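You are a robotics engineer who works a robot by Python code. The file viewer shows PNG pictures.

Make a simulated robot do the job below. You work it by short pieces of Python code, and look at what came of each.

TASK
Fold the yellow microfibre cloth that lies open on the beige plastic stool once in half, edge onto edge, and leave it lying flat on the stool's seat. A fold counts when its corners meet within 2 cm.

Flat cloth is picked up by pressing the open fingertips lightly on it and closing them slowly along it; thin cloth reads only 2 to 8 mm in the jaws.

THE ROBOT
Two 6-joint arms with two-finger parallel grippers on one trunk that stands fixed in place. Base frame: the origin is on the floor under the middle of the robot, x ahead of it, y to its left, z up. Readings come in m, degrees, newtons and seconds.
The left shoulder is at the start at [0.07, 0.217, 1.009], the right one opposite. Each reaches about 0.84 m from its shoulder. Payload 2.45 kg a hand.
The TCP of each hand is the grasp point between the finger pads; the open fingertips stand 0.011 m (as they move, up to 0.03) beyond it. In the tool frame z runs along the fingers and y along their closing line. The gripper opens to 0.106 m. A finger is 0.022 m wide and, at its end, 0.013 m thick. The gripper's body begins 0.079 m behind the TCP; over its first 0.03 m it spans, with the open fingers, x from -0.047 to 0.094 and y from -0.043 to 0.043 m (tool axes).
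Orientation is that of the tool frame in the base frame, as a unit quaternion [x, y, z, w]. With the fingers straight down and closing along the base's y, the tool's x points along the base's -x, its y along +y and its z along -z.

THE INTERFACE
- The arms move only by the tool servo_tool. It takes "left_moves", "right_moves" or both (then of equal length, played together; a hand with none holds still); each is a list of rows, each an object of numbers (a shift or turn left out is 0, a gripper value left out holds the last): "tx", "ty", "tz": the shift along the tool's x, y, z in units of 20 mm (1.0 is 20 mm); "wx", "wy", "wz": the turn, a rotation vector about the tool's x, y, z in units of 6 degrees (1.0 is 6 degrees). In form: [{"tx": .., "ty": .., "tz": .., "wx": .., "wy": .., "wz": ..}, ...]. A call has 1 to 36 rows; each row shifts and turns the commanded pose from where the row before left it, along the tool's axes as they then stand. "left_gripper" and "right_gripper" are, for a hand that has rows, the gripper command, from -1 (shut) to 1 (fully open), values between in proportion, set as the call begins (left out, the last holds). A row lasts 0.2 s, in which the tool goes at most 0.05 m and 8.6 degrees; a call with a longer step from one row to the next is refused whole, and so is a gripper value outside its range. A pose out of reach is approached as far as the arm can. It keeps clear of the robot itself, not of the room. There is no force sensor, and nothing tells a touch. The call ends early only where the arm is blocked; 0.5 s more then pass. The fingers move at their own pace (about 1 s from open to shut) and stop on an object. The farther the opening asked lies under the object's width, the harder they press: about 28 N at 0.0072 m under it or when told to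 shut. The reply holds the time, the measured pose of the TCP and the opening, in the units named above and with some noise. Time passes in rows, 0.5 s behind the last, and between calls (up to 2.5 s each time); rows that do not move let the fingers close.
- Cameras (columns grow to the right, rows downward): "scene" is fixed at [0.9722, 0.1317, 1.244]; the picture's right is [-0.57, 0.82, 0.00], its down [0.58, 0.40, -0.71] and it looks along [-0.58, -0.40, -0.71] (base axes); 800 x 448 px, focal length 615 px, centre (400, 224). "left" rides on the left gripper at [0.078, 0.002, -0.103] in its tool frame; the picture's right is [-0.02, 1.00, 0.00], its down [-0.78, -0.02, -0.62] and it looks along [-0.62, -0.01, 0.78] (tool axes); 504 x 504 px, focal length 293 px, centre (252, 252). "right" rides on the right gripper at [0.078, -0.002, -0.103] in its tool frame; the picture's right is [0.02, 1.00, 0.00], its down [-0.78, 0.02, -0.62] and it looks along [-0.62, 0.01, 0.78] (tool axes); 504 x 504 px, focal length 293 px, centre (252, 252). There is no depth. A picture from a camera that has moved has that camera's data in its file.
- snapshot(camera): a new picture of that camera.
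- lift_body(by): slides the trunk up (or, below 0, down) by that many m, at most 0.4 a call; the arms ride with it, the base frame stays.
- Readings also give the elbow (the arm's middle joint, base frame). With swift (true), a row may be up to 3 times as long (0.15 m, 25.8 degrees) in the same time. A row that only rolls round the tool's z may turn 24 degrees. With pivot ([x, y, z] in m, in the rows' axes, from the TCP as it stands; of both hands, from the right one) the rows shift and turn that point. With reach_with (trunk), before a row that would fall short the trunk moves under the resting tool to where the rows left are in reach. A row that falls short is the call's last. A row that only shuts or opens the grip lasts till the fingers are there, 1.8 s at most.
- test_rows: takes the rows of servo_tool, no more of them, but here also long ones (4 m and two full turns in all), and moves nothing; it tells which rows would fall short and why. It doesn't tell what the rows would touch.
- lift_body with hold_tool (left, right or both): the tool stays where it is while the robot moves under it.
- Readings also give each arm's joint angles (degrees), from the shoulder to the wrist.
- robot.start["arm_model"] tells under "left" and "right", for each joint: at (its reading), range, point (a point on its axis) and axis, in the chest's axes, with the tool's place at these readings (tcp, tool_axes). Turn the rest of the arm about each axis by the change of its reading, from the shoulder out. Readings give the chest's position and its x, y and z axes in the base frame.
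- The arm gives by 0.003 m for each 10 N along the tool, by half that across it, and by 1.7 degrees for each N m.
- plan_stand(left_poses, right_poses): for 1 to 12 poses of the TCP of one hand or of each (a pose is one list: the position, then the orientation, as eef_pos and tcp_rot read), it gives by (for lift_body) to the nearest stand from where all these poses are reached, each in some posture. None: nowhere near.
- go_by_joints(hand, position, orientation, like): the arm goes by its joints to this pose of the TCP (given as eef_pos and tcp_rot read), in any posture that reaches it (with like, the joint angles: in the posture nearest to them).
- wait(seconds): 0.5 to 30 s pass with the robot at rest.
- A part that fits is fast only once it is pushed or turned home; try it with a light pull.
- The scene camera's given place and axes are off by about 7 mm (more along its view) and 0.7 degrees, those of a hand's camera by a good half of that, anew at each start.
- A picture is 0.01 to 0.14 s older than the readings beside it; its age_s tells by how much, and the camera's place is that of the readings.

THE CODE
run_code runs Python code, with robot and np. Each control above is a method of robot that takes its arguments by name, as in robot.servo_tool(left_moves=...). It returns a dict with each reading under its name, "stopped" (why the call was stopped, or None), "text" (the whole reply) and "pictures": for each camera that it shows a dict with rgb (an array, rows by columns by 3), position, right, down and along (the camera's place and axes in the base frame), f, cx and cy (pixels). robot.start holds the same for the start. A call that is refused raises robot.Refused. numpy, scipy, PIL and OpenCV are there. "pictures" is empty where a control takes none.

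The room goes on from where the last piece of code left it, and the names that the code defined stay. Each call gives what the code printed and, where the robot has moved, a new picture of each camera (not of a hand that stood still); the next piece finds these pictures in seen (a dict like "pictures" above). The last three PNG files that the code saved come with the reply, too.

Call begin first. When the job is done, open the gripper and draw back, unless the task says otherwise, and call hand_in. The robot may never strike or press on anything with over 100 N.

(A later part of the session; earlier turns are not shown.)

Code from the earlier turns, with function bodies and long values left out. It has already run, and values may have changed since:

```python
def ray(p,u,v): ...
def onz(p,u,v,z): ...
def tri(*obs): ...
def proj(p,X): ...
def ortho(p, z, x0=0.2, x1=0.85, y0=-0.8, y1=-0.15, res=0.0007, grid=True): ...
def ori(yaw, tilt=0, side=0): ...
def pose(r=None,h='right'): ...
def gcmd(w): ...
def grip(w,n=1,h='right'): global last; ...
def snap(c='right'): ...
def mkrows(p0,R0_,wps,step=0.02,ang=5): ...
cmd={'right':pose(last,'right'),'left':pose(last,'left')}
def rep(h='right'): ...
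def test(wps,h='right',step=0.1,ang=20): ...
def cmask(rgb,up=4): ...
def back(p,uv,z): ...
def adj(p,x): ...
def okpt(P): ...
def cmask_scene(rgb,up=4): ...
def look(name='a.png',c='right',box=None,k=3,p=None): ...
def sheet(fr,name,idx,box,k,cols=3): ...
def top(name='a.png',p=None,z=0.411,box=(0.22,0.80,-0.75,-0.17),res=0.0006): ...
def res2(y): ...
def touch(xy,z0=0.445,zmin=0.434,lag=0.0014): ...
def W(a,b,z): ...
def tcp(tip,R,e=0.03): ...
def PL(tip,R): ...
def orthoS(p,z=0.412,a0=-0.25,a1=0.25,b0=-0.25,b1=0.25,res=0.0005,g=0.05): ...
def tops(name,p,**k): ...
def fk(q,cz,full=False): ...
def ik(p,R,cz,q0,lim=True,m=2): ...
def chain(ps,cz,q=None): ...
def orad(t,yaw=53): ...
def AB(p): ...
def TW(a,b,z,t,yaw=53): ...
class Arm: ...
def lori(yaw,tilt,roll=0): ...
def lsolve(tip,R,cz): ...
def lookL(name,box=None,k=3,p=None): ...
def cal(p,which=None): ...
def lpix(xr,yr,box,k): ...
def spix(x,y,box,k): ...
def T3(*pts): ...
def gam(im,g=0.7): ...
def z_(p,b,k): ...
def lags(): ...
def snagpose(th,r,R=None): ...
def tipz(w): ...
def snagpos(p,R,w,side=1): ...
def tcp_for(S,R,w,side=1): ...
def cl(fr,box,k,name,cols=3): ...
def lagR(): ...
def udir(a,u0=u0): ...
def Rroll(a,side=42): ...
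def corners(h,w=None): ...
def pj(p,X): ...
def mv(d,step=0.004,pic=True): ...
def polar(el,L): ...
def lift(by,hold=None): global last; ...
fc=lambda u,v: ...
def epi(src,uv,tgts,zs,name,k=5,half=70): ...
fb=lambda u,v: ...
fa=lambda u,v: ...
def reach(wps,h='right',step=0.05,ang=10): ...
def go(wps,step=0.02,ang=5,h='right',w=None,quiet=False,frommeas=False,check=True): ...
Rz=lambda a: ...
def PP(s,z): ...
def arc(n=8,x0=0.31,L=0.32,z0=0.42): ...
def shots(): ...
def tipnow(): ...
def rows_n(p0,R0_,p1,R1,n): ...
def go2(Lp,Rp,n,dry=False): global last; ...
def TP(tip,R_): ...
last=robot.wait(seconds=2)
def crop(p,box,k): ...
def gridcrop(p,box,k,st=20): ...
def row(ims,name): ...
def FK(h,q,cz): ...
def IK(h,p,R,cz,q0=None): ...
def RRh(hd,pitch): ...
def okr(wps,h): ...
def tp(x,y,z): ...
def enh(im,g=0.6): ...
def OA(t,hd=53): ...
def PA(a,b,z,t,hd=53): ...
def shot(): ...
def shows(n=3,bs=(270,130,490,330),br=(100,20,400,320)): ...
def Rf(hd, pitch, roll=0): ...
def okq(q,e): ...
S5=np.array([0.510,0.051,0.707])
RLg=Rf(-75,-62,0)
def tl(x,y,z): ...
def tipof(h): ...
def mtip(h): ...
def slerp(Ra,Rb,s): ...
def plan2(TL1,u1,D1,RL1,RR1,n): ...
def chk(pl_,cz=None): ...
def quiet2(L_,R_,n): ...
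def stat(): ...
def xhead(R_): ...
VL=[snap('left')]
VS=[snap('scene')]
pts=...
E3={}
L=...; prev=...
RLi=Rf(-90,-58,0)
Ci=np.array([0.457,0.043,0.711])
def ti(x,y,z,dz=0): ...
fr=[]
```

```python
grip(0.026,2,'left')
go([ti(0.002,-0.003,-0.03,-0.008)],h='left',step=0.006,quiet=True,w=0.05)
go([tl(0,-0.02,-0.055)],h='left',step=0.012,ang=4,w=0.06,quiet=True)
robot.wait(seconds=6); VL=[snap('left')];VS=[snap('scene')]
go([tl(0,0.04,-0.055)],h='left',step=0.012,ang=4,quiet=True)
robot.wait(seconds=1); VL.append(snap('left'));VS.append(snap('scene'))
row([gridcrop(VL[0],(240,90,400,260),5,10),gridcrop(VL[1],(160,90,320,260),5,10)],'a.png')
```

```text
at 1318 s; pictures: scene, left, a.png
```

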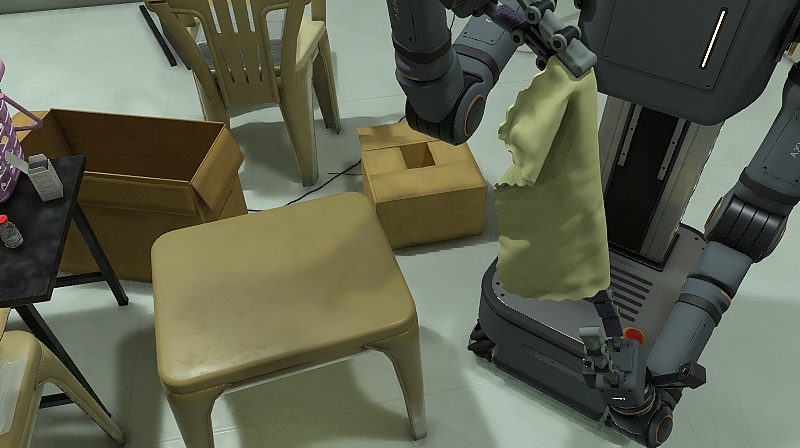

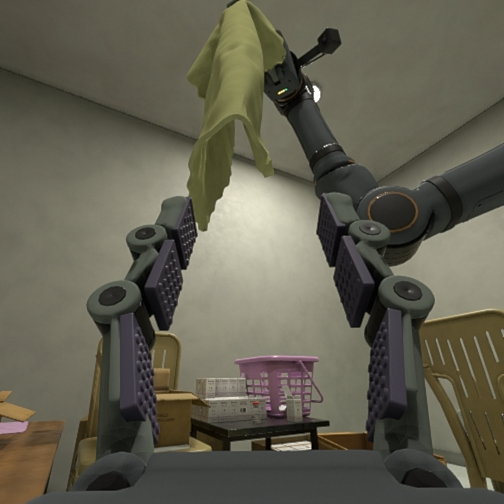

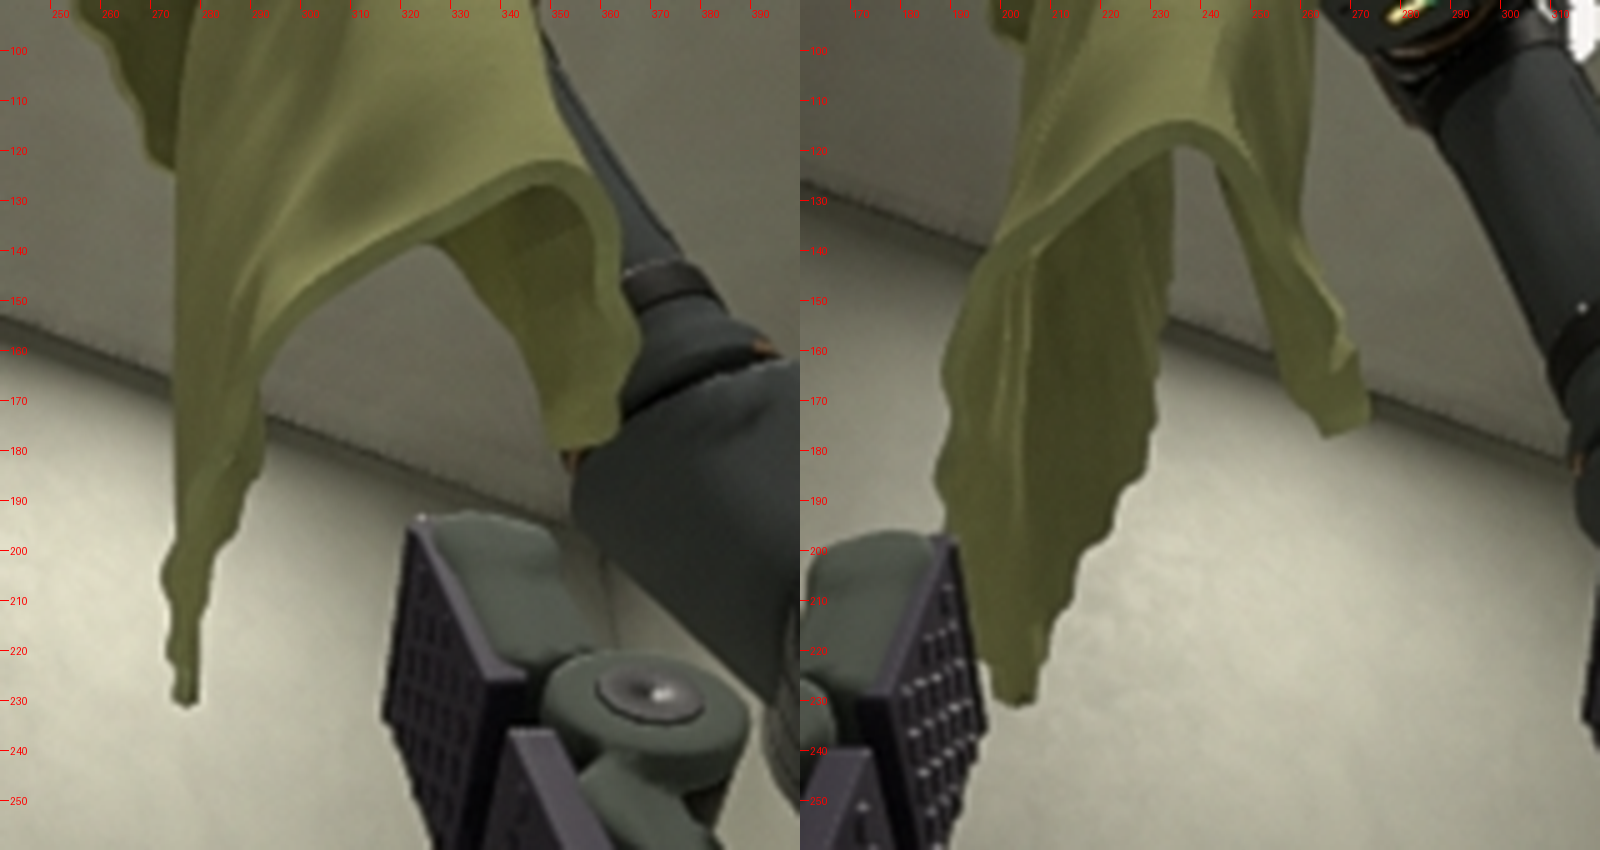

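```python
robot.wait(seconds=15)
VL=[snap('left')];VS=[snap('scene')]
go([tl(0.0,-0.02,-0.055)],h='left',step=0.012,ang=4,quiet=True)
robot.wait(seconds=0.5); VL.append(snap('left'));VS.append(snap('scene'))
row([gridcrop(VL[1],(240,90,400,260),5,10),gridcrop(VL[0],(160,90,320,260),5,10)],'a.png')
row([gridcrop(p,(485,250,625,320),6,10) for p in VS],'b.png')
```

```text
at 1336 s; pictures: scene, left, a.png, b.png
```

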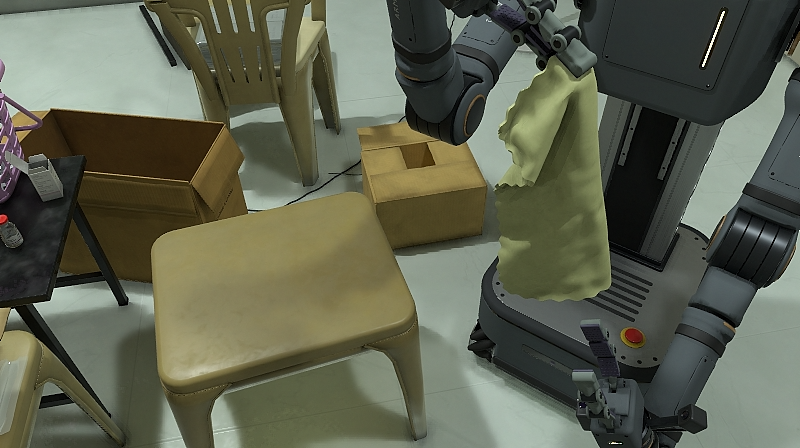

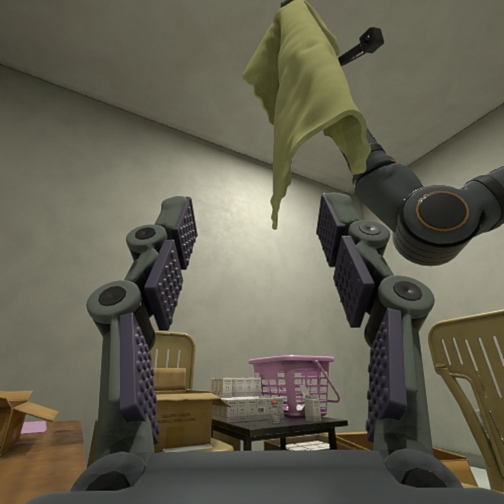

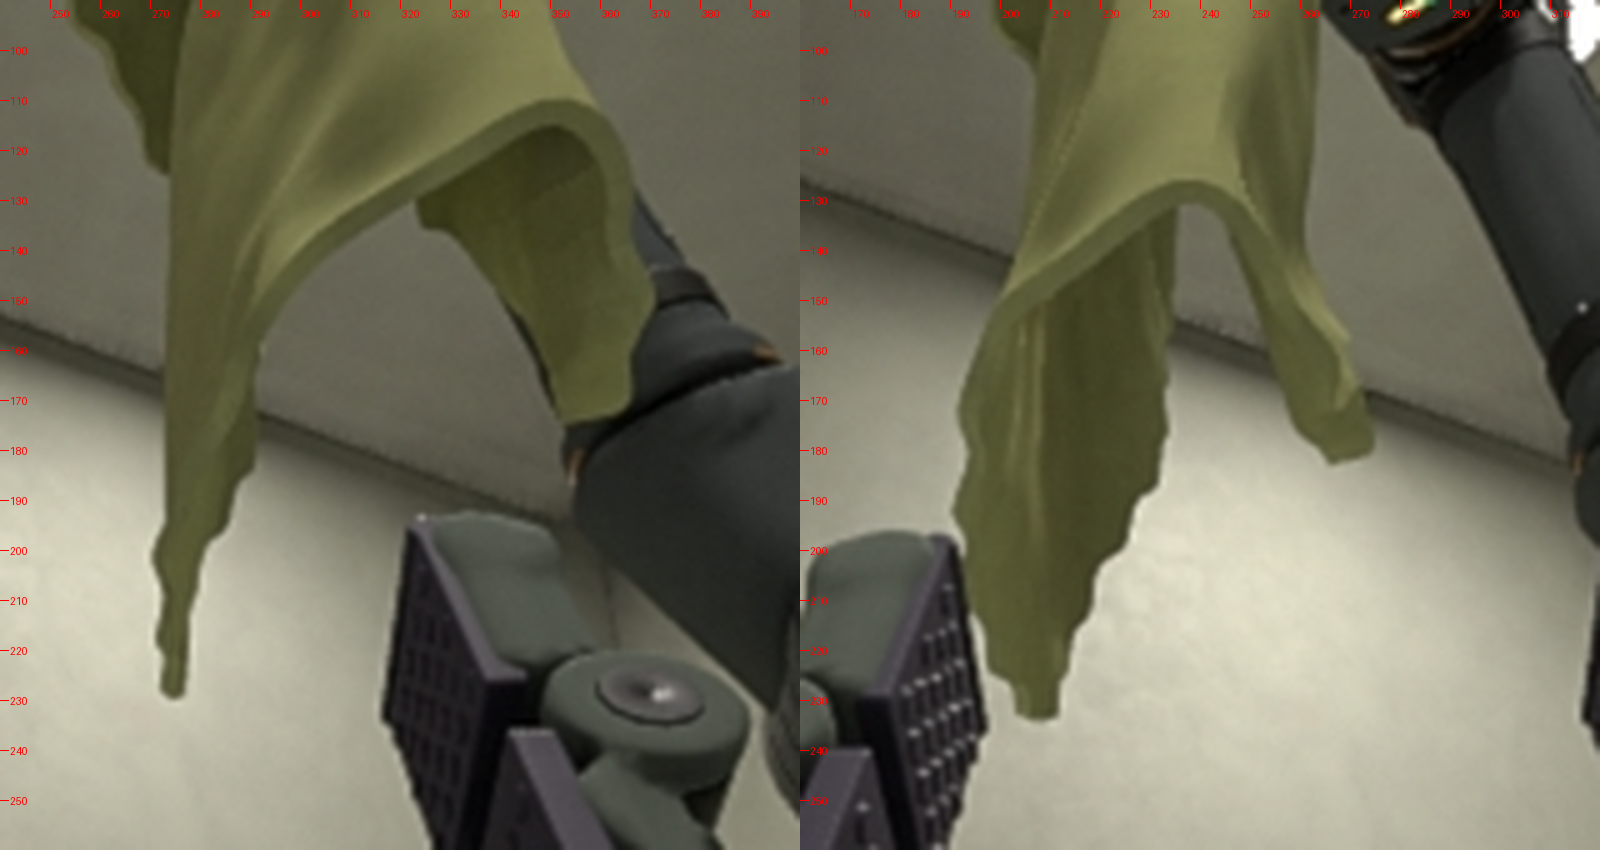

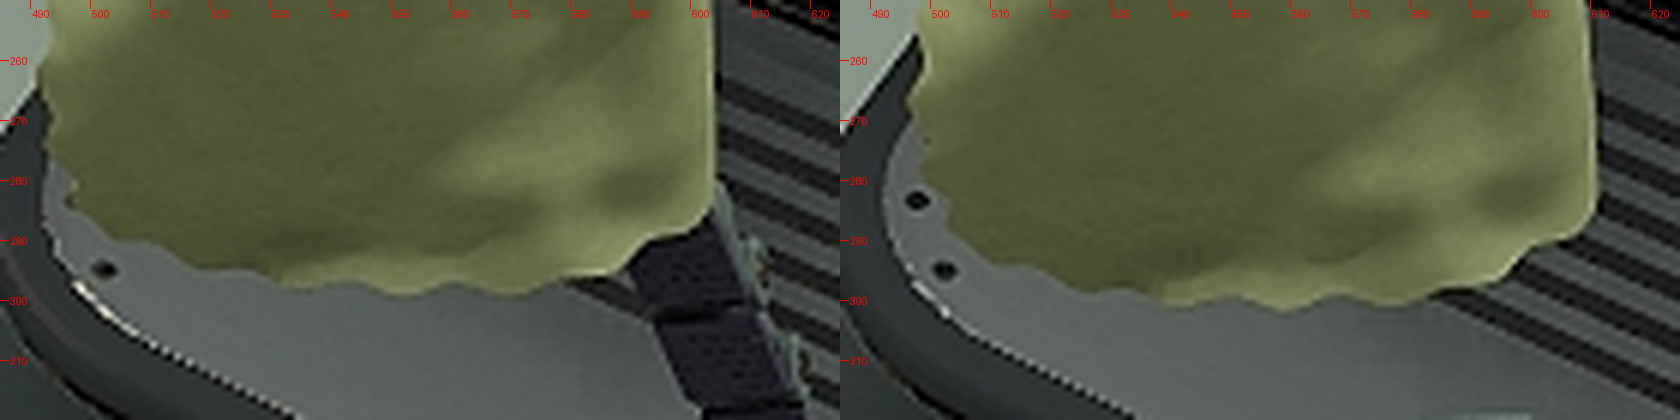

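```python
def oncurve(pl_,curve,ps_,uv):
    c=np.array(curve,float); best=None
    for i in range(len(c)-1):
        for s in np.linspace(0,1,20):
            q=c[i]*(1-s)+c[i+1]*s; X_,rs=tri((pl_,*q),(ps_,*uv))
            if best is None or rs[0]<best[0]: best=(rs[0],X_,q)
    return best
c0=[(207,232),(196,205),(192,190),(194,171),(198,158),(203,150),(213,142),(225,133),(237,128)]
c1=[(275,228),(276,200),(281,180),(286,162),(293,148),(301,139),(313,131),(332,120),(350,112)]
for pl_,cv,ps_,uvs in [(VL[0],c0,VS[0],[(552,299),(570,299),(579,297),(587,295),(601,287)]),(VL[1],c1,VS[1],[(558,301),(577,301),(586,298),(594,297),(608,288)])]:
    for uv in uvs:
        b=oncurve(pl_,cv,cal(ps_,'scene'),uv); print(uv,b[1].round(4),b[2].round(0),round(b[0],4))
```

```text
(552, 299) [0.5162 0.0262 0.6952] [198. 209.] 0.0001
(570, 299) [0.5118 0.0444 0.7036] [193. 184.] 0.0001
(579, 297) [0.5071 0.0522 0.7075] [194. 171.] 0.0
(587, 295) [0.5016 0.0588 0.7098] [197. 160.] 0.0
(601, 287) [0.4853 0.0679 0.7133] [216. 140.] 0.0
(558, 301) [0.5179 0.0336 0.699 ] [277. 198.] 0.0001
(577, 301) [0.5099 0.0519 0.7032] [282. 175.] 0.0
(586, 298) [0.5051 0.0593 0.7087] [287. 160.] 0.0001
(594, 297) [0.5003 0.0663 0.7102] [293. 149.] 0.0001
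(608, 288) [0.4831 0.0749 0.714 ] [319. 128.] 0.0001
at 1336 s; pictures: none, as the robot has not moved
```

```python
S5=np.array([0.5065,0.0555,0.7075]); RLg=Rf(-74,-66,18); print(RLg.as_matrix().round(2))
chk([(tl(0,0,d),cmd['right']) for d in [-0.035,0,0.028]])
t=reach([tl(0,0,-0.035),tl(0,0,0.028)],'left'); print(t)
if 'every' in t:
    go([tl(0,0,-0.03)],h='left',step=0.01,ang=4,quiet=True,w=0.028)
    fr=[];fs=[]
    for z in [-0.005,0.012,0.024]:
        go([tl(0,0,z)],h='left',step=0.005,quiet=True); robot.wait(seconds=0.5); fr.append(snap('left')); fs.append(snap('scene'))
    rep('left')
    row([gridcrop(p,(190,110,350,330),3,10) for p in fr],'a.png')
    row([gridcrop(p,(520,240,640,340),4,10) for p in fs],'b.png')
```

```text
[[-0.54 -0.84  0.11]
 [ 0.75 -0.53 -0.39]
 [ 0.39 -0.13  0.91]]
True [  21.   -5.    0.   42.  151. -107.   43.] True [  62.   -1.    0.  102.   72. -112.   77.]
True [  17.   -7.    0.   53.  150. -100.   46.] True [  62.   -1.    0.  102.   72. -112.   77.]
True [ 16.  -9.   0.  60. 149. -95.  48.] True [  62.   -1.    0.  102.   72. -112.   77.]
every row is in reach
left pos [0.5063 0.0582 0.7048] err [0.4727 0.3541 2.7813] rot err [-0.3  0.2  0.4] w 0.0275 J [14.7, -9.0, 0.0, 61.3, 149.0, -94.4, 47.6] elb [0.1733, 0.1677, 0.6113] chest 0.8893 stop None
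at 1343 s; pictures: scene, left, a.png, b.png
```

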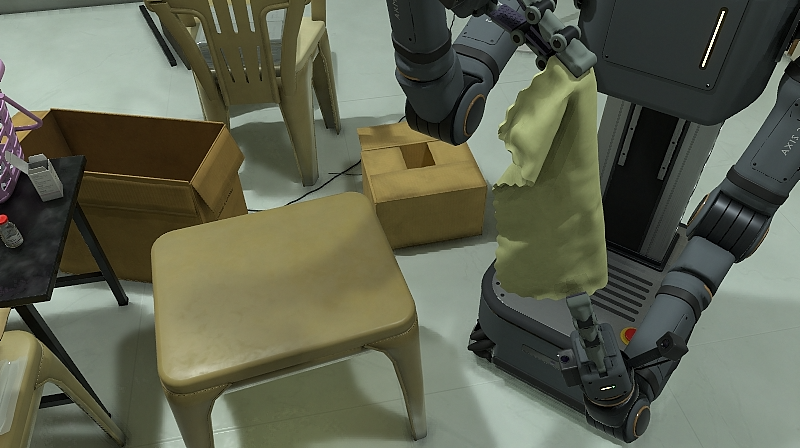

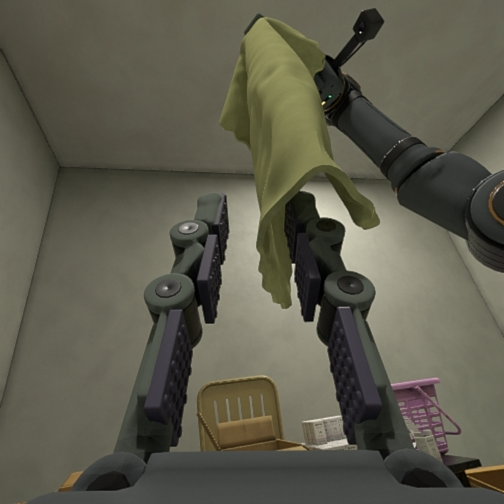

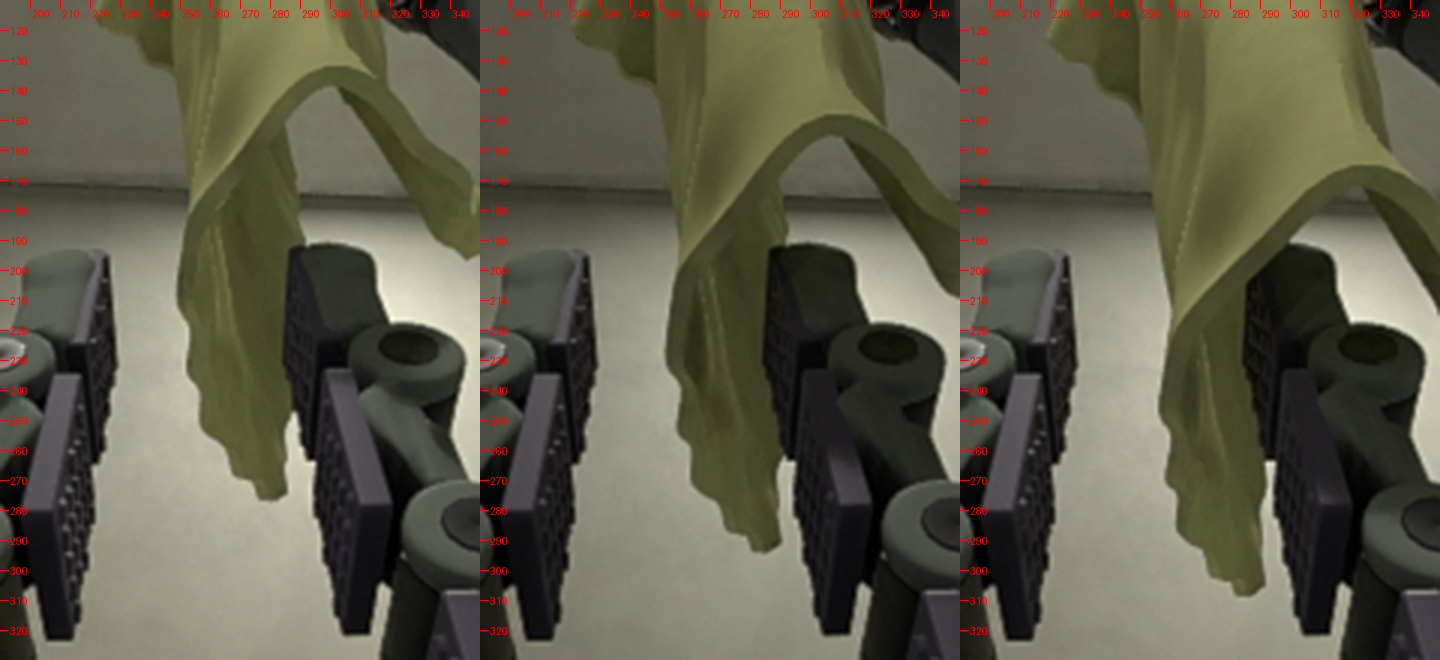

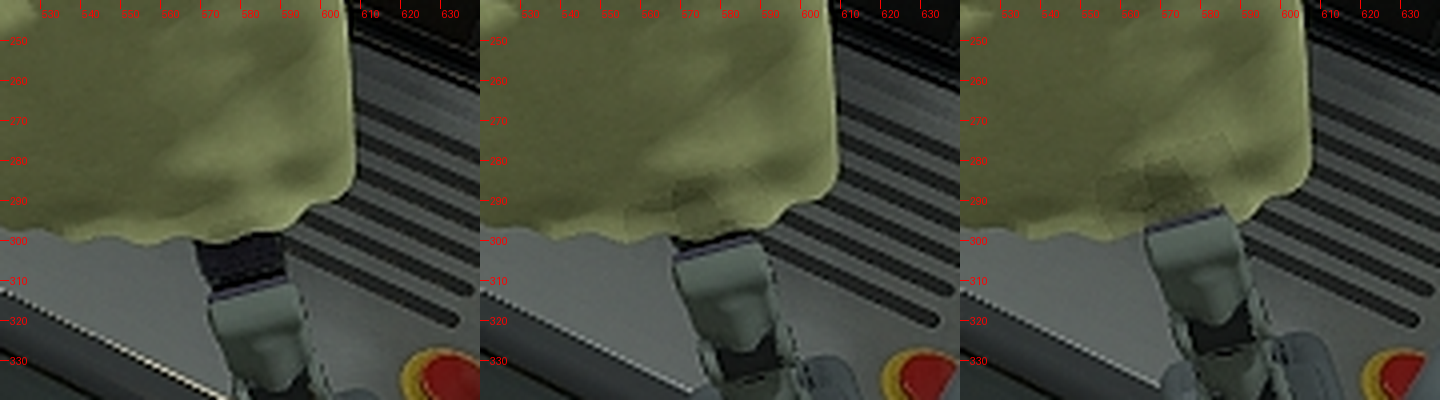

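```python
go([tl(0.001,0.003,0.028)],h='left',step=0.003,quiet=True)
fr=[];fs=[]
for w in [0.016,0.008,0.0]:
    grip(w,2,'left'); fr.append(snap('left')); fs.append(snap('scene')); print(last['left_gripper_width'])
rep('left');rep('right');stat()
row([gridcrop(p,(190,110,350,330),3,10) for p in fr],'a.png')
row([gridcrop(p,(520,240,640,340),4,10) for p in fs],'b.png')
```

```text
0.0154
0.0076
0.0017
left pos [0.5031 0.0555 0.7087] err [-0.13    0.0686  3.0173] rot err [-0.3  0.4  0.5] w 0.0017 J [13.7, -9.5, 0.0, 63.3, 148.4, -93.3, 48.1] elb [0.1691, 0.1675, 0.6133] chest 0.8893 stop None
right pos [ 0.494  -0.0216  0.9843] err [-6.  -1.6  4.3] rot err [-0.2 -0.   0.3] w 0.0023 J [62.4, -0.6, 0.0, 102.8, 73.1, -113.0, 78.9] elb [0.3466, -0.2142, 0.7793] chest 0.8893 stop None
D 0.2383 cmdD 0.2367 w 0.0017 0.0023 None
at 1348 s; pictures: scene, left, a.png, b.png
```

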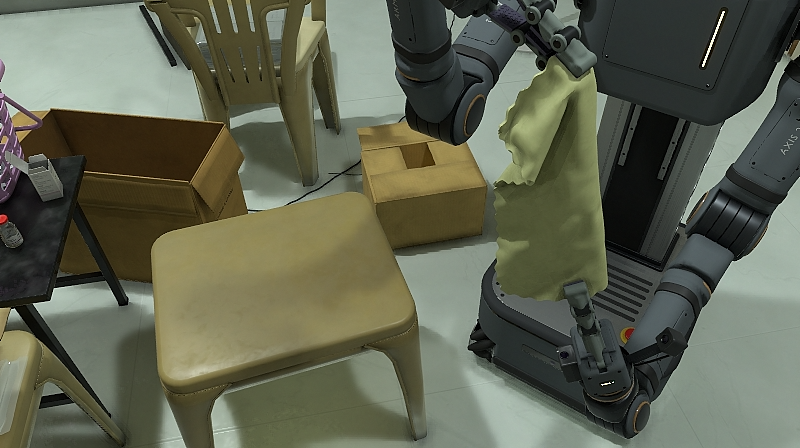

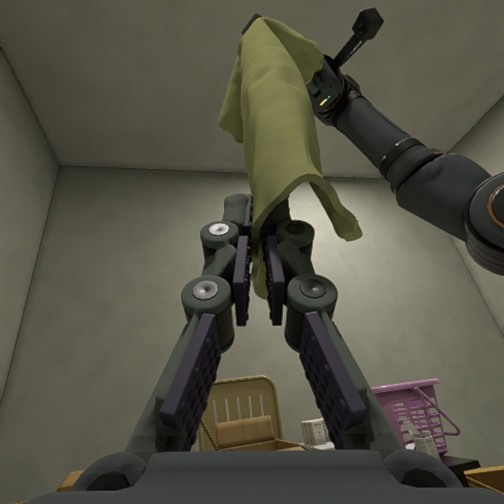

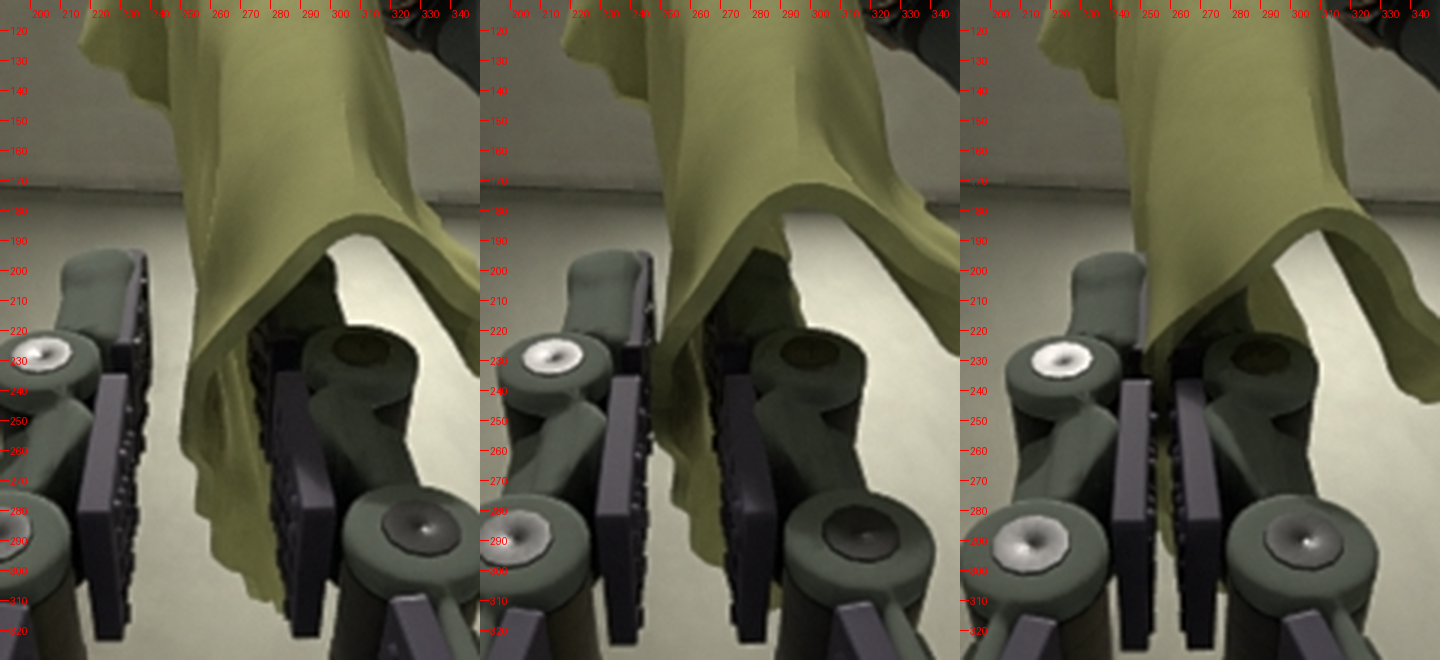

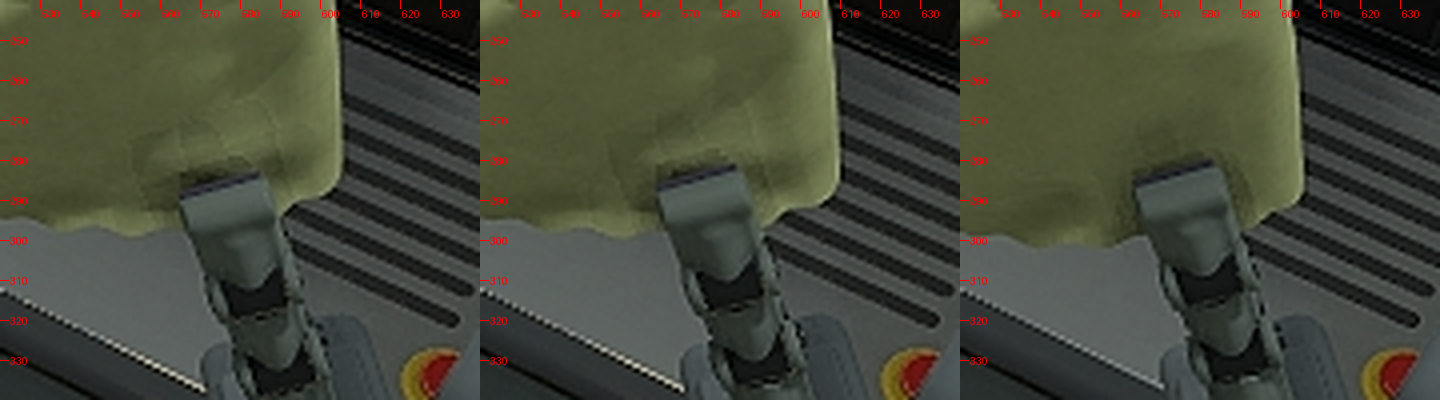

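```python
p,R_=cmd['right']; go([(p+np.array([0,0,-0.008]),R_)],quiet=True,step=0.004)
D0=np.linalg.norm(tipof('left')-tipof('right'))
P1=plan2([0.49,-0.02,0.66],[-0.05,-1,0],D0,Rf(-88,5,55),Rf(82,12,-75),6); chk(P1)
for L_,R_ in P1:
    quiet2(L_,R_,8); stat()
FS=[];FR=[];FL=[]; shot()
for k in range(2):
    p,R_=cmd['right']; go([(p+np.array([0,-0.005,0]),R_)],quiet=True,step=0.002); stat(); shot()
row([gridcrop(p,(330,170,560,340),2) for p in FS],'a.png')
row([gridcrop(p,(100,30,360,320),2) for p in FR],'b.png')
row([gridcrop(p,(200,0,440,300),2) for p in FL],'c.png')
```

```text
True [ 16.  -5.   0.  63. 140. -94.  46.] True [  53.   15.    0.  106.   87. -105.   76.]
True [ 15.  -2.   0.  67. 131. -93.  45.] True [ 43.  32.   0. 107. 102. -95.  68.]
True [ 15.   1.   0.  73. 122. -91.  45.] True [ 31.  47.   0. 105. 116. -86.  55.]
True [ 14.   3.   0.  80. 111. -89.  47.] True [ 18.  56.   0. 101. 126. -81.  40.]
True [ 13.   3.   0.  88. 100. -88.  50.] True [ 10.  56.   0.  94. 130. -82.  29.]
True [ 13.   2.   0.  95.  86. -90.  54.] True [  8.  50.   0.  85. 127. -87.  20.]
D 0.2311 cmdD 0.2288 w 0.0044 0.0023 None
D 0.2304 cmdD 0.2288 w 0.0009 0.0023 None
D 0.2324 cmdD 0.2288 w 0.0041 0.0023 None
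D 0.2312 cmdD 0.2288 w 0.0005 0.0023 None
D 0.2314 cmdD 0.2288 w 0.0054 0.0023 None
D 0.2295 cmdD 0.2288 w 0.0048 0.0023 None
D 0.2357 cmdD 0.2338 w 0.0038 0.0023 None
D 0.2397 cmdD 0.2388 w 0.0026 0.0023 None
at 1370 s; pictures: scene, right, left, a.png, b.png, c.png
```

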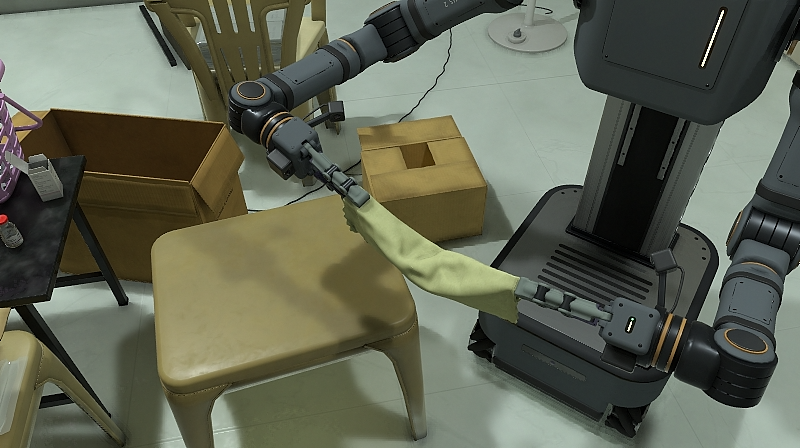

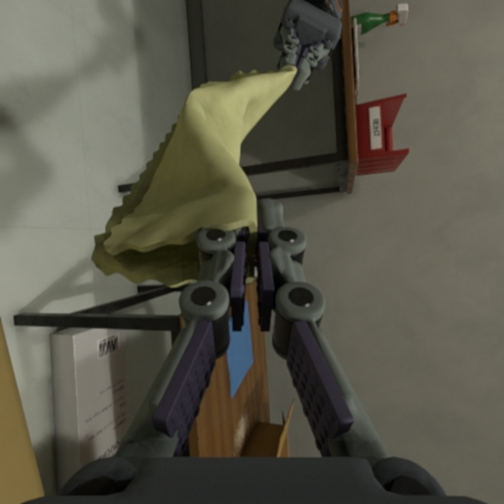

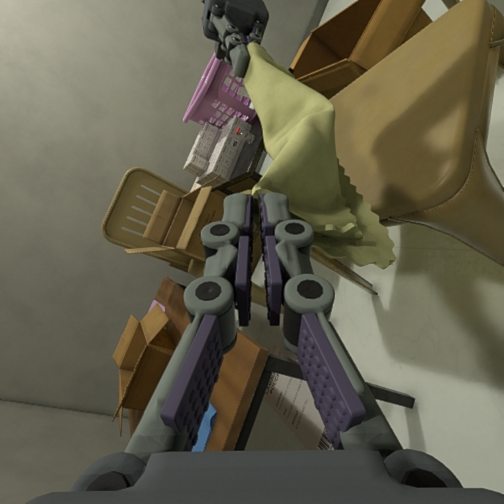

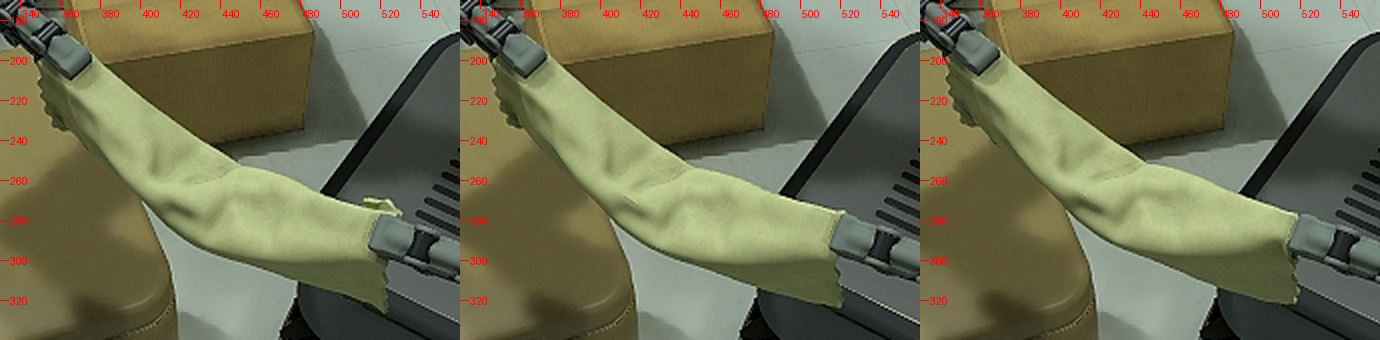

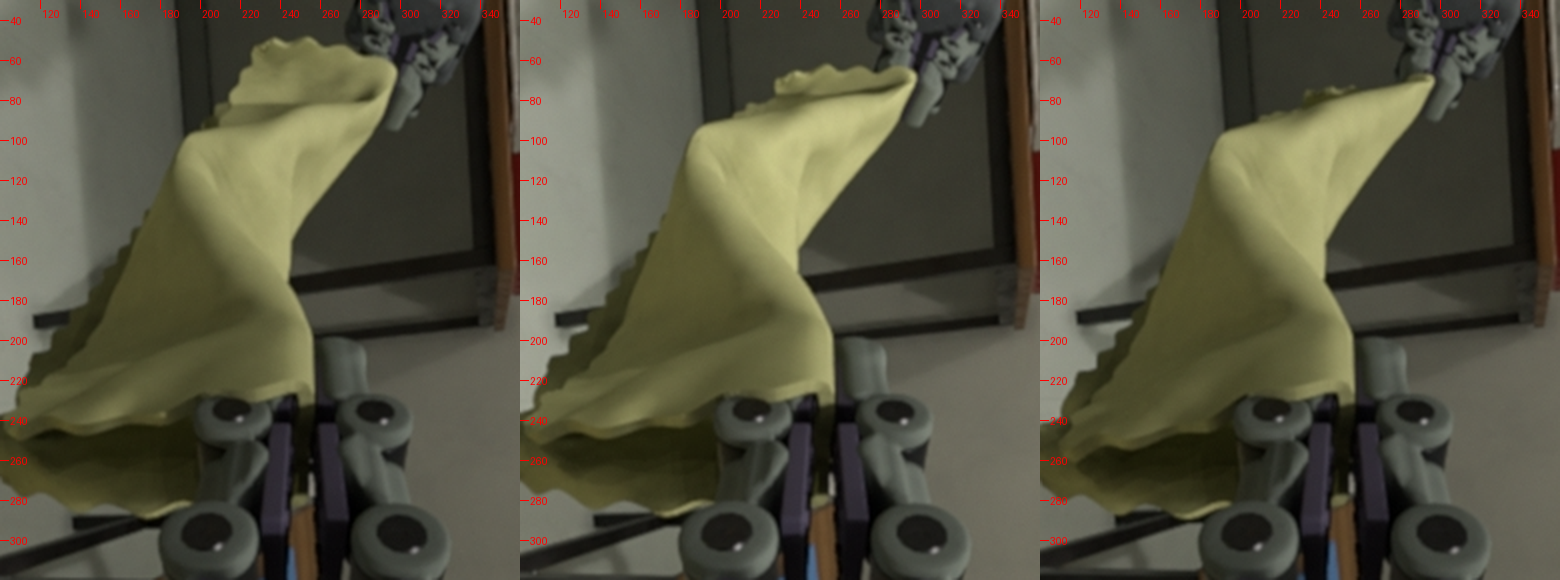

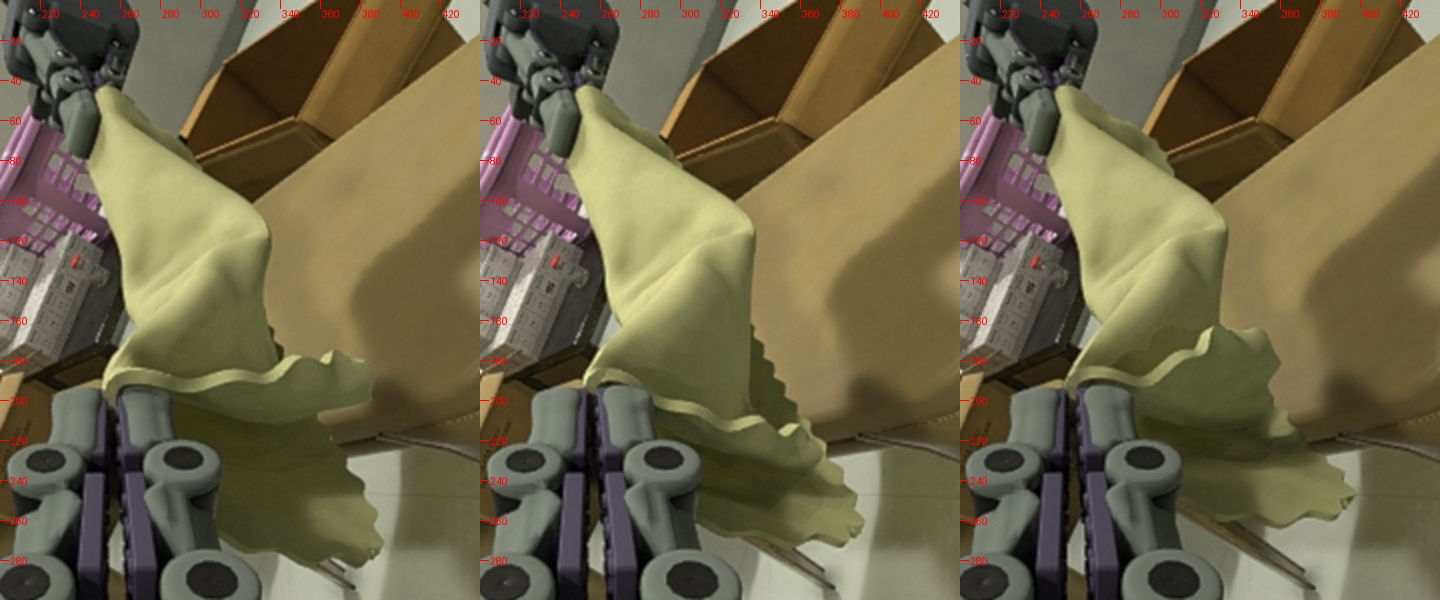

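```python
FS=[];FR=[];FL=[]
for k in range(3):
    p,R_=cmd['right']; go([(p+np.array([0,-0.006,0]),R_)],quiet=True,step=0.003); stat(); shot()
row([gridcrop(p,(320,160,560,340),2) for p in FS],'a.png')
row([gridcrop(p,(80,30,340,320),2) for p in FR],'b.png')
row([gridcrop(p,(200,0,440,300),2) for p in FL],'c.png')
```

```text
D 0.2462 cmdD 0.2448 w 0.0001 0.0023 None
D 0.2538 cmdD 0.2508 w 0.0001 0.0023 None
D 0.2592 cmdD 0.2568 w 0.0001 0.0023 None
at 1377 s; pictures: scene, right, left, a.png, b.png, c.png
```

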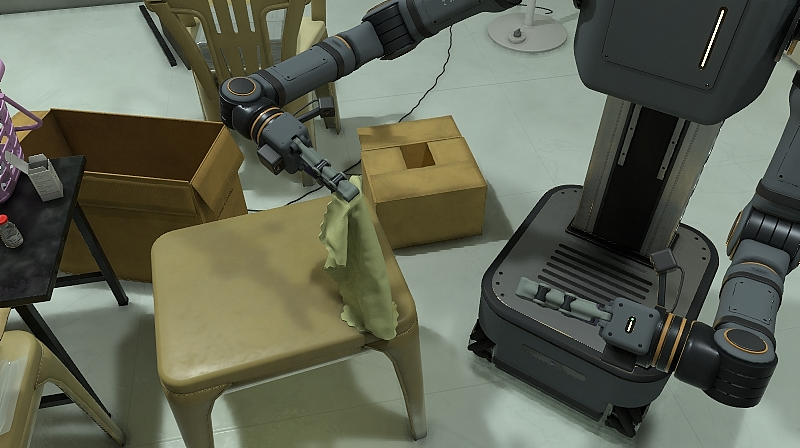

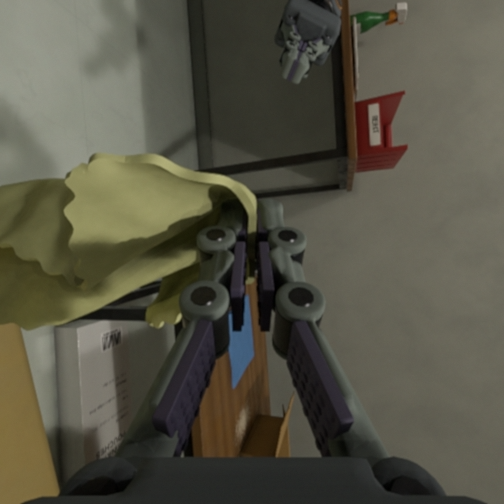

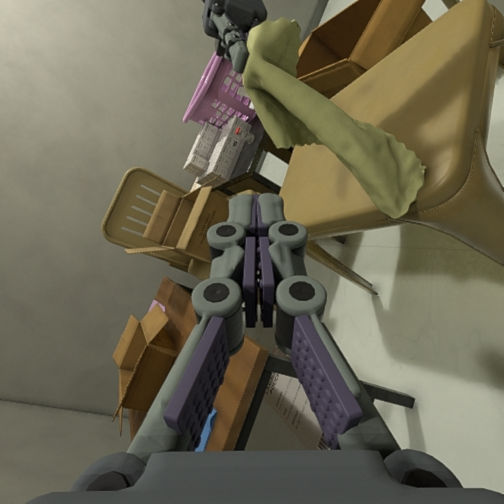

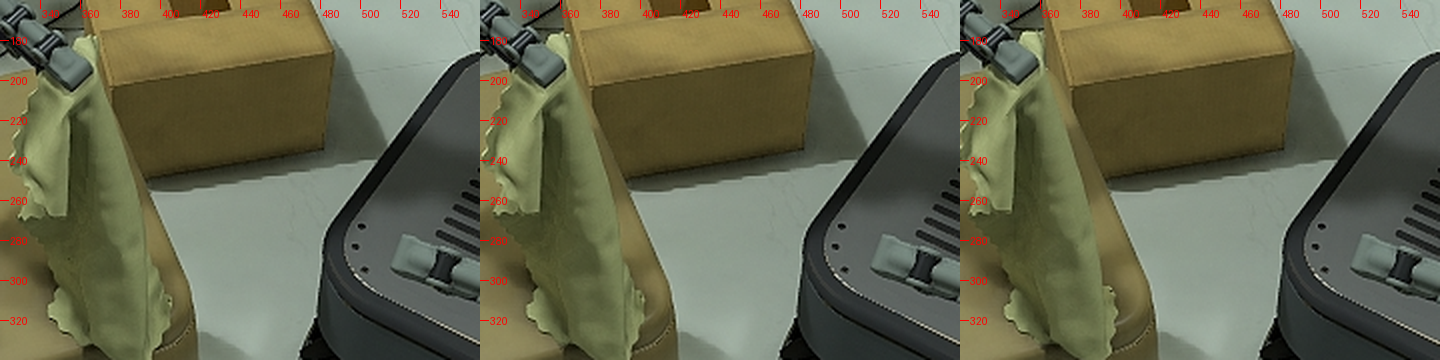

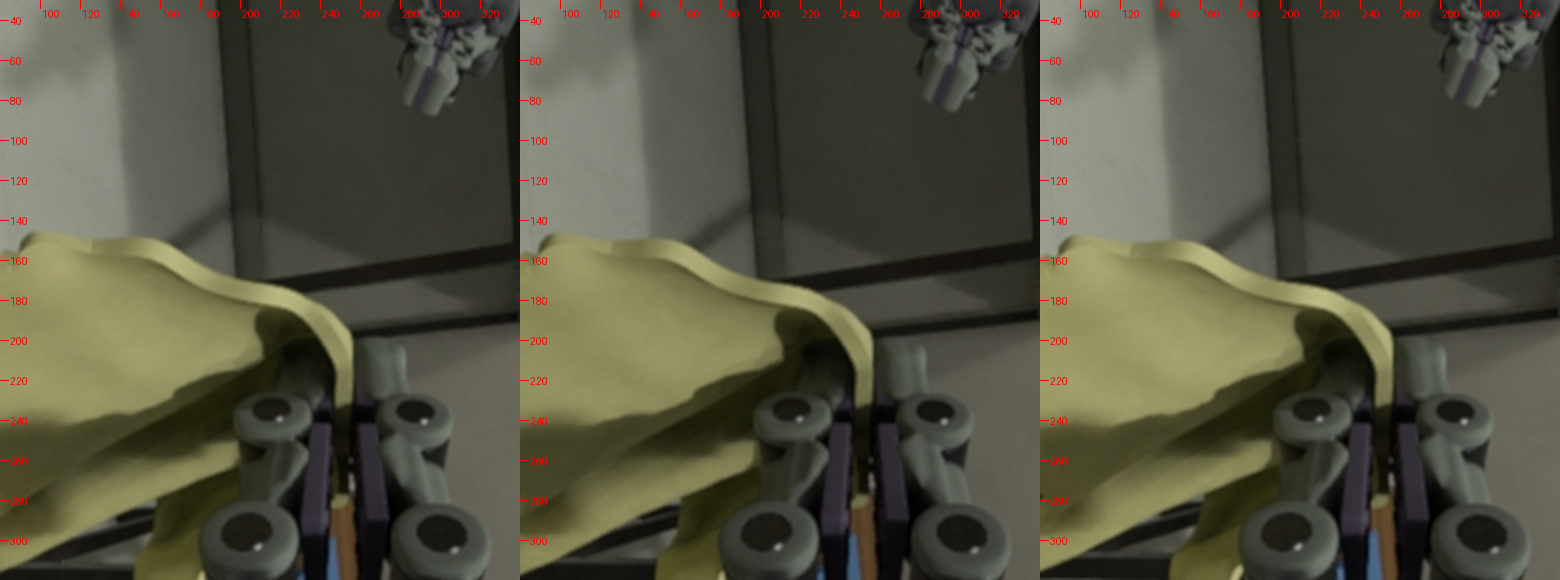

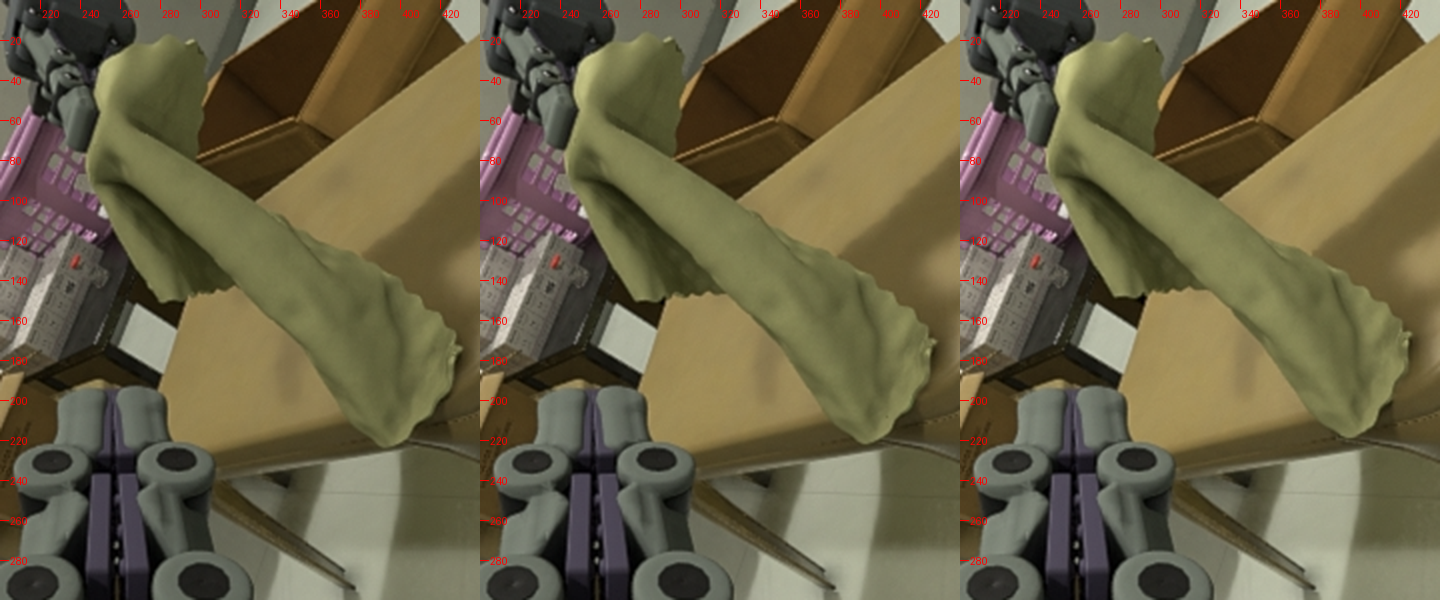

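```python
go([(np.array([0.47,0.10,0.66]),Rf(-85,0,30)),(np.array([0.46,0.13,0.64]),Rf(-75,-50,0))],h='left',step=0.015,ang=4,quiet=True,w=0.06)
wps=[(np.array([0.47,-0.29,0.76]),Rf(82,18,-80)),(np.array([0.49,-0.15,0.92]),Rf(80,24,-85)),(np.array([0.50,-0.02,0.98]),Rf(80,26,-85))]
go(wps,step=0.008,ang=2)
RLg=Rf(-75,-62,0)
go([tl(0,0.03,-0.06)],h='left',step=0.012,ang=4,quiet=True)
robot.wait(seconds=20); shot()
row([gridcrop(FS[-1],(450,40,680,340),3),gridcrop(FL[-1],(130,0,380,300),3)],'a.png')
```

```text
right pos [ 0.4925 -0.0223  0.9853] err [-7.5 -2.3  5.3] rot err [-0.1 -0.4  0.1] w 0.0023 J [62.2, -0.7, 0.0, 103.3, 72.6, -112.8, 78.7] elb [0.3485, -0.215, 0.7754] chest 0.8893 stop None
at 1418 s; pictures: scene, right, left, a.png
```

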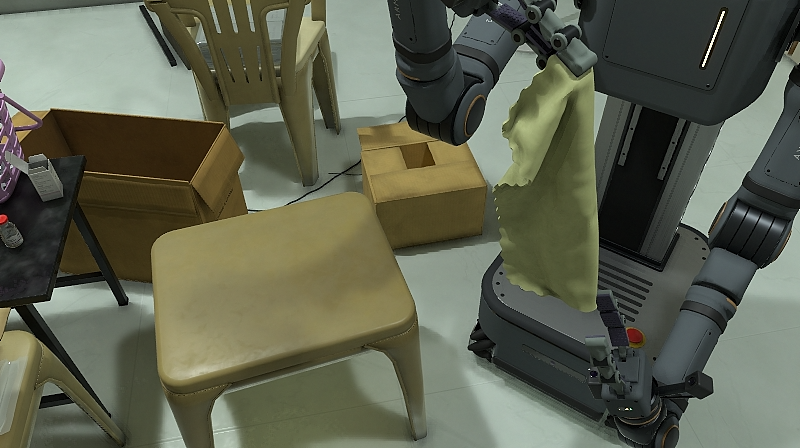

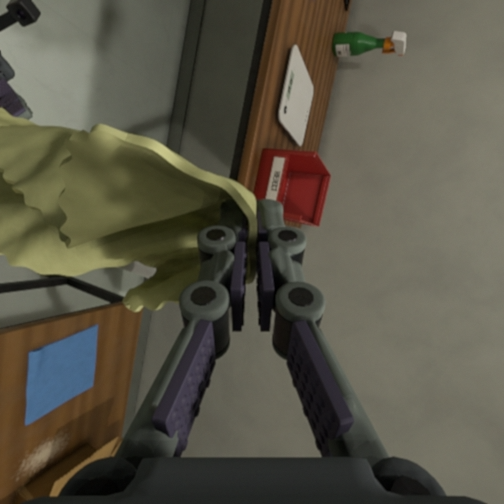

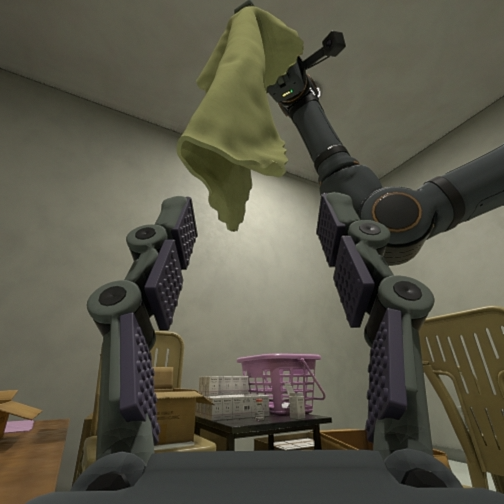

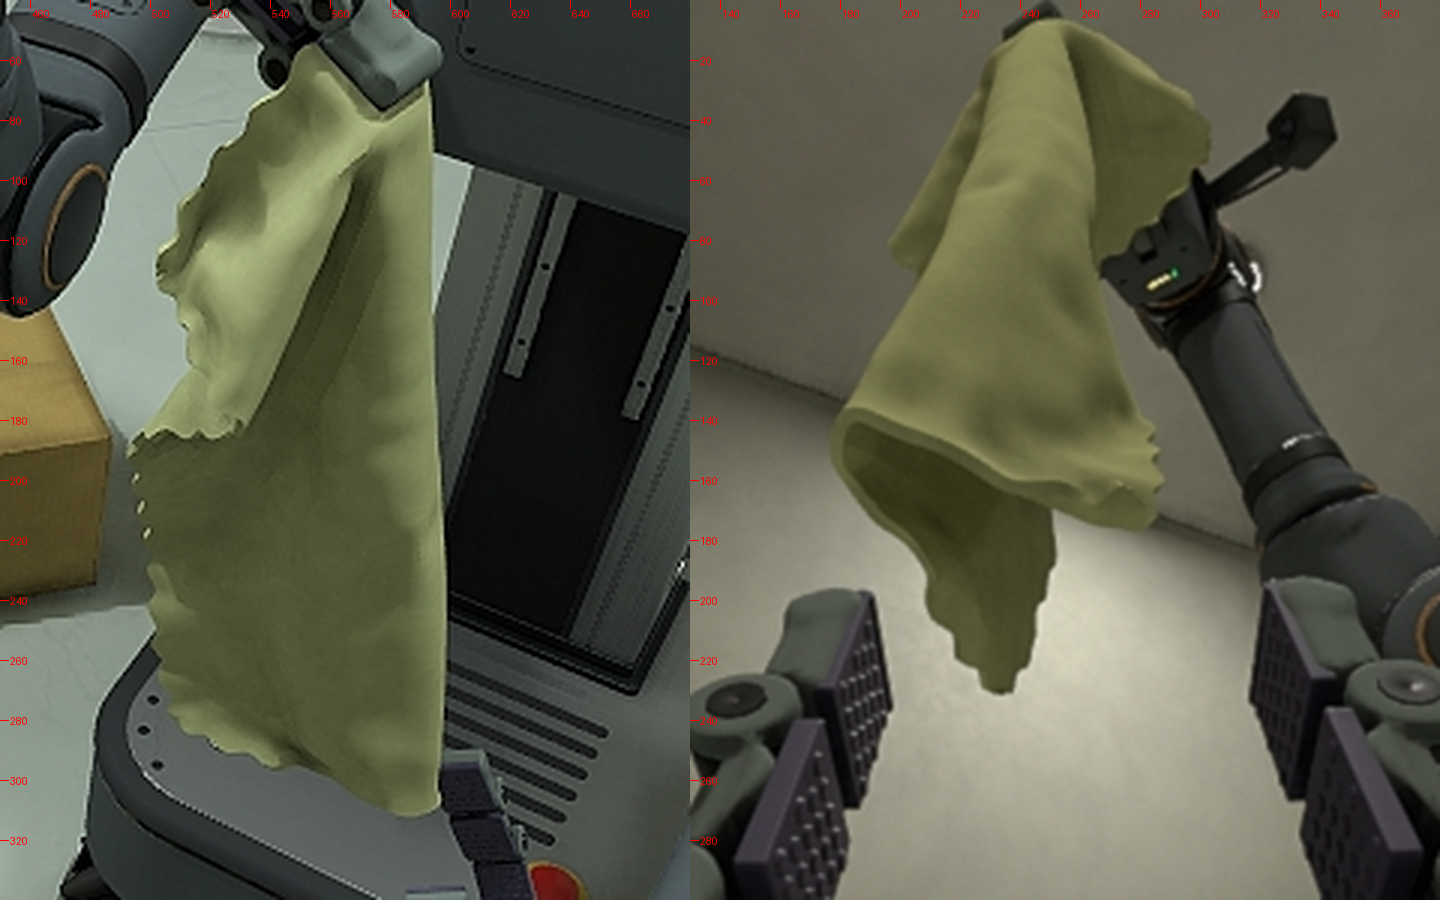

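```python
robot.wait(seconds=10)
VL=[snap('left')];VS=[snap('scene')]
go([tl(0.0,-0.025,-0.06)],h='left',step=0.012,ang=4,quiet=True)
robot.wait(seconds=0.5); VL.append(snap('left'));VS.append(snap('scene'))
row([gridcrop(VL[1],(240,100,400,250),5,10),gridcrop(VL[0],(160,100,320,250),5,10)],'a.png')
row([gridcrop(p,(485,250,625,330),6,10) for p in VS[::-1]],'b.png')
```

```text
at 1431 s; pictures: scene, left, a.png, b.png
```

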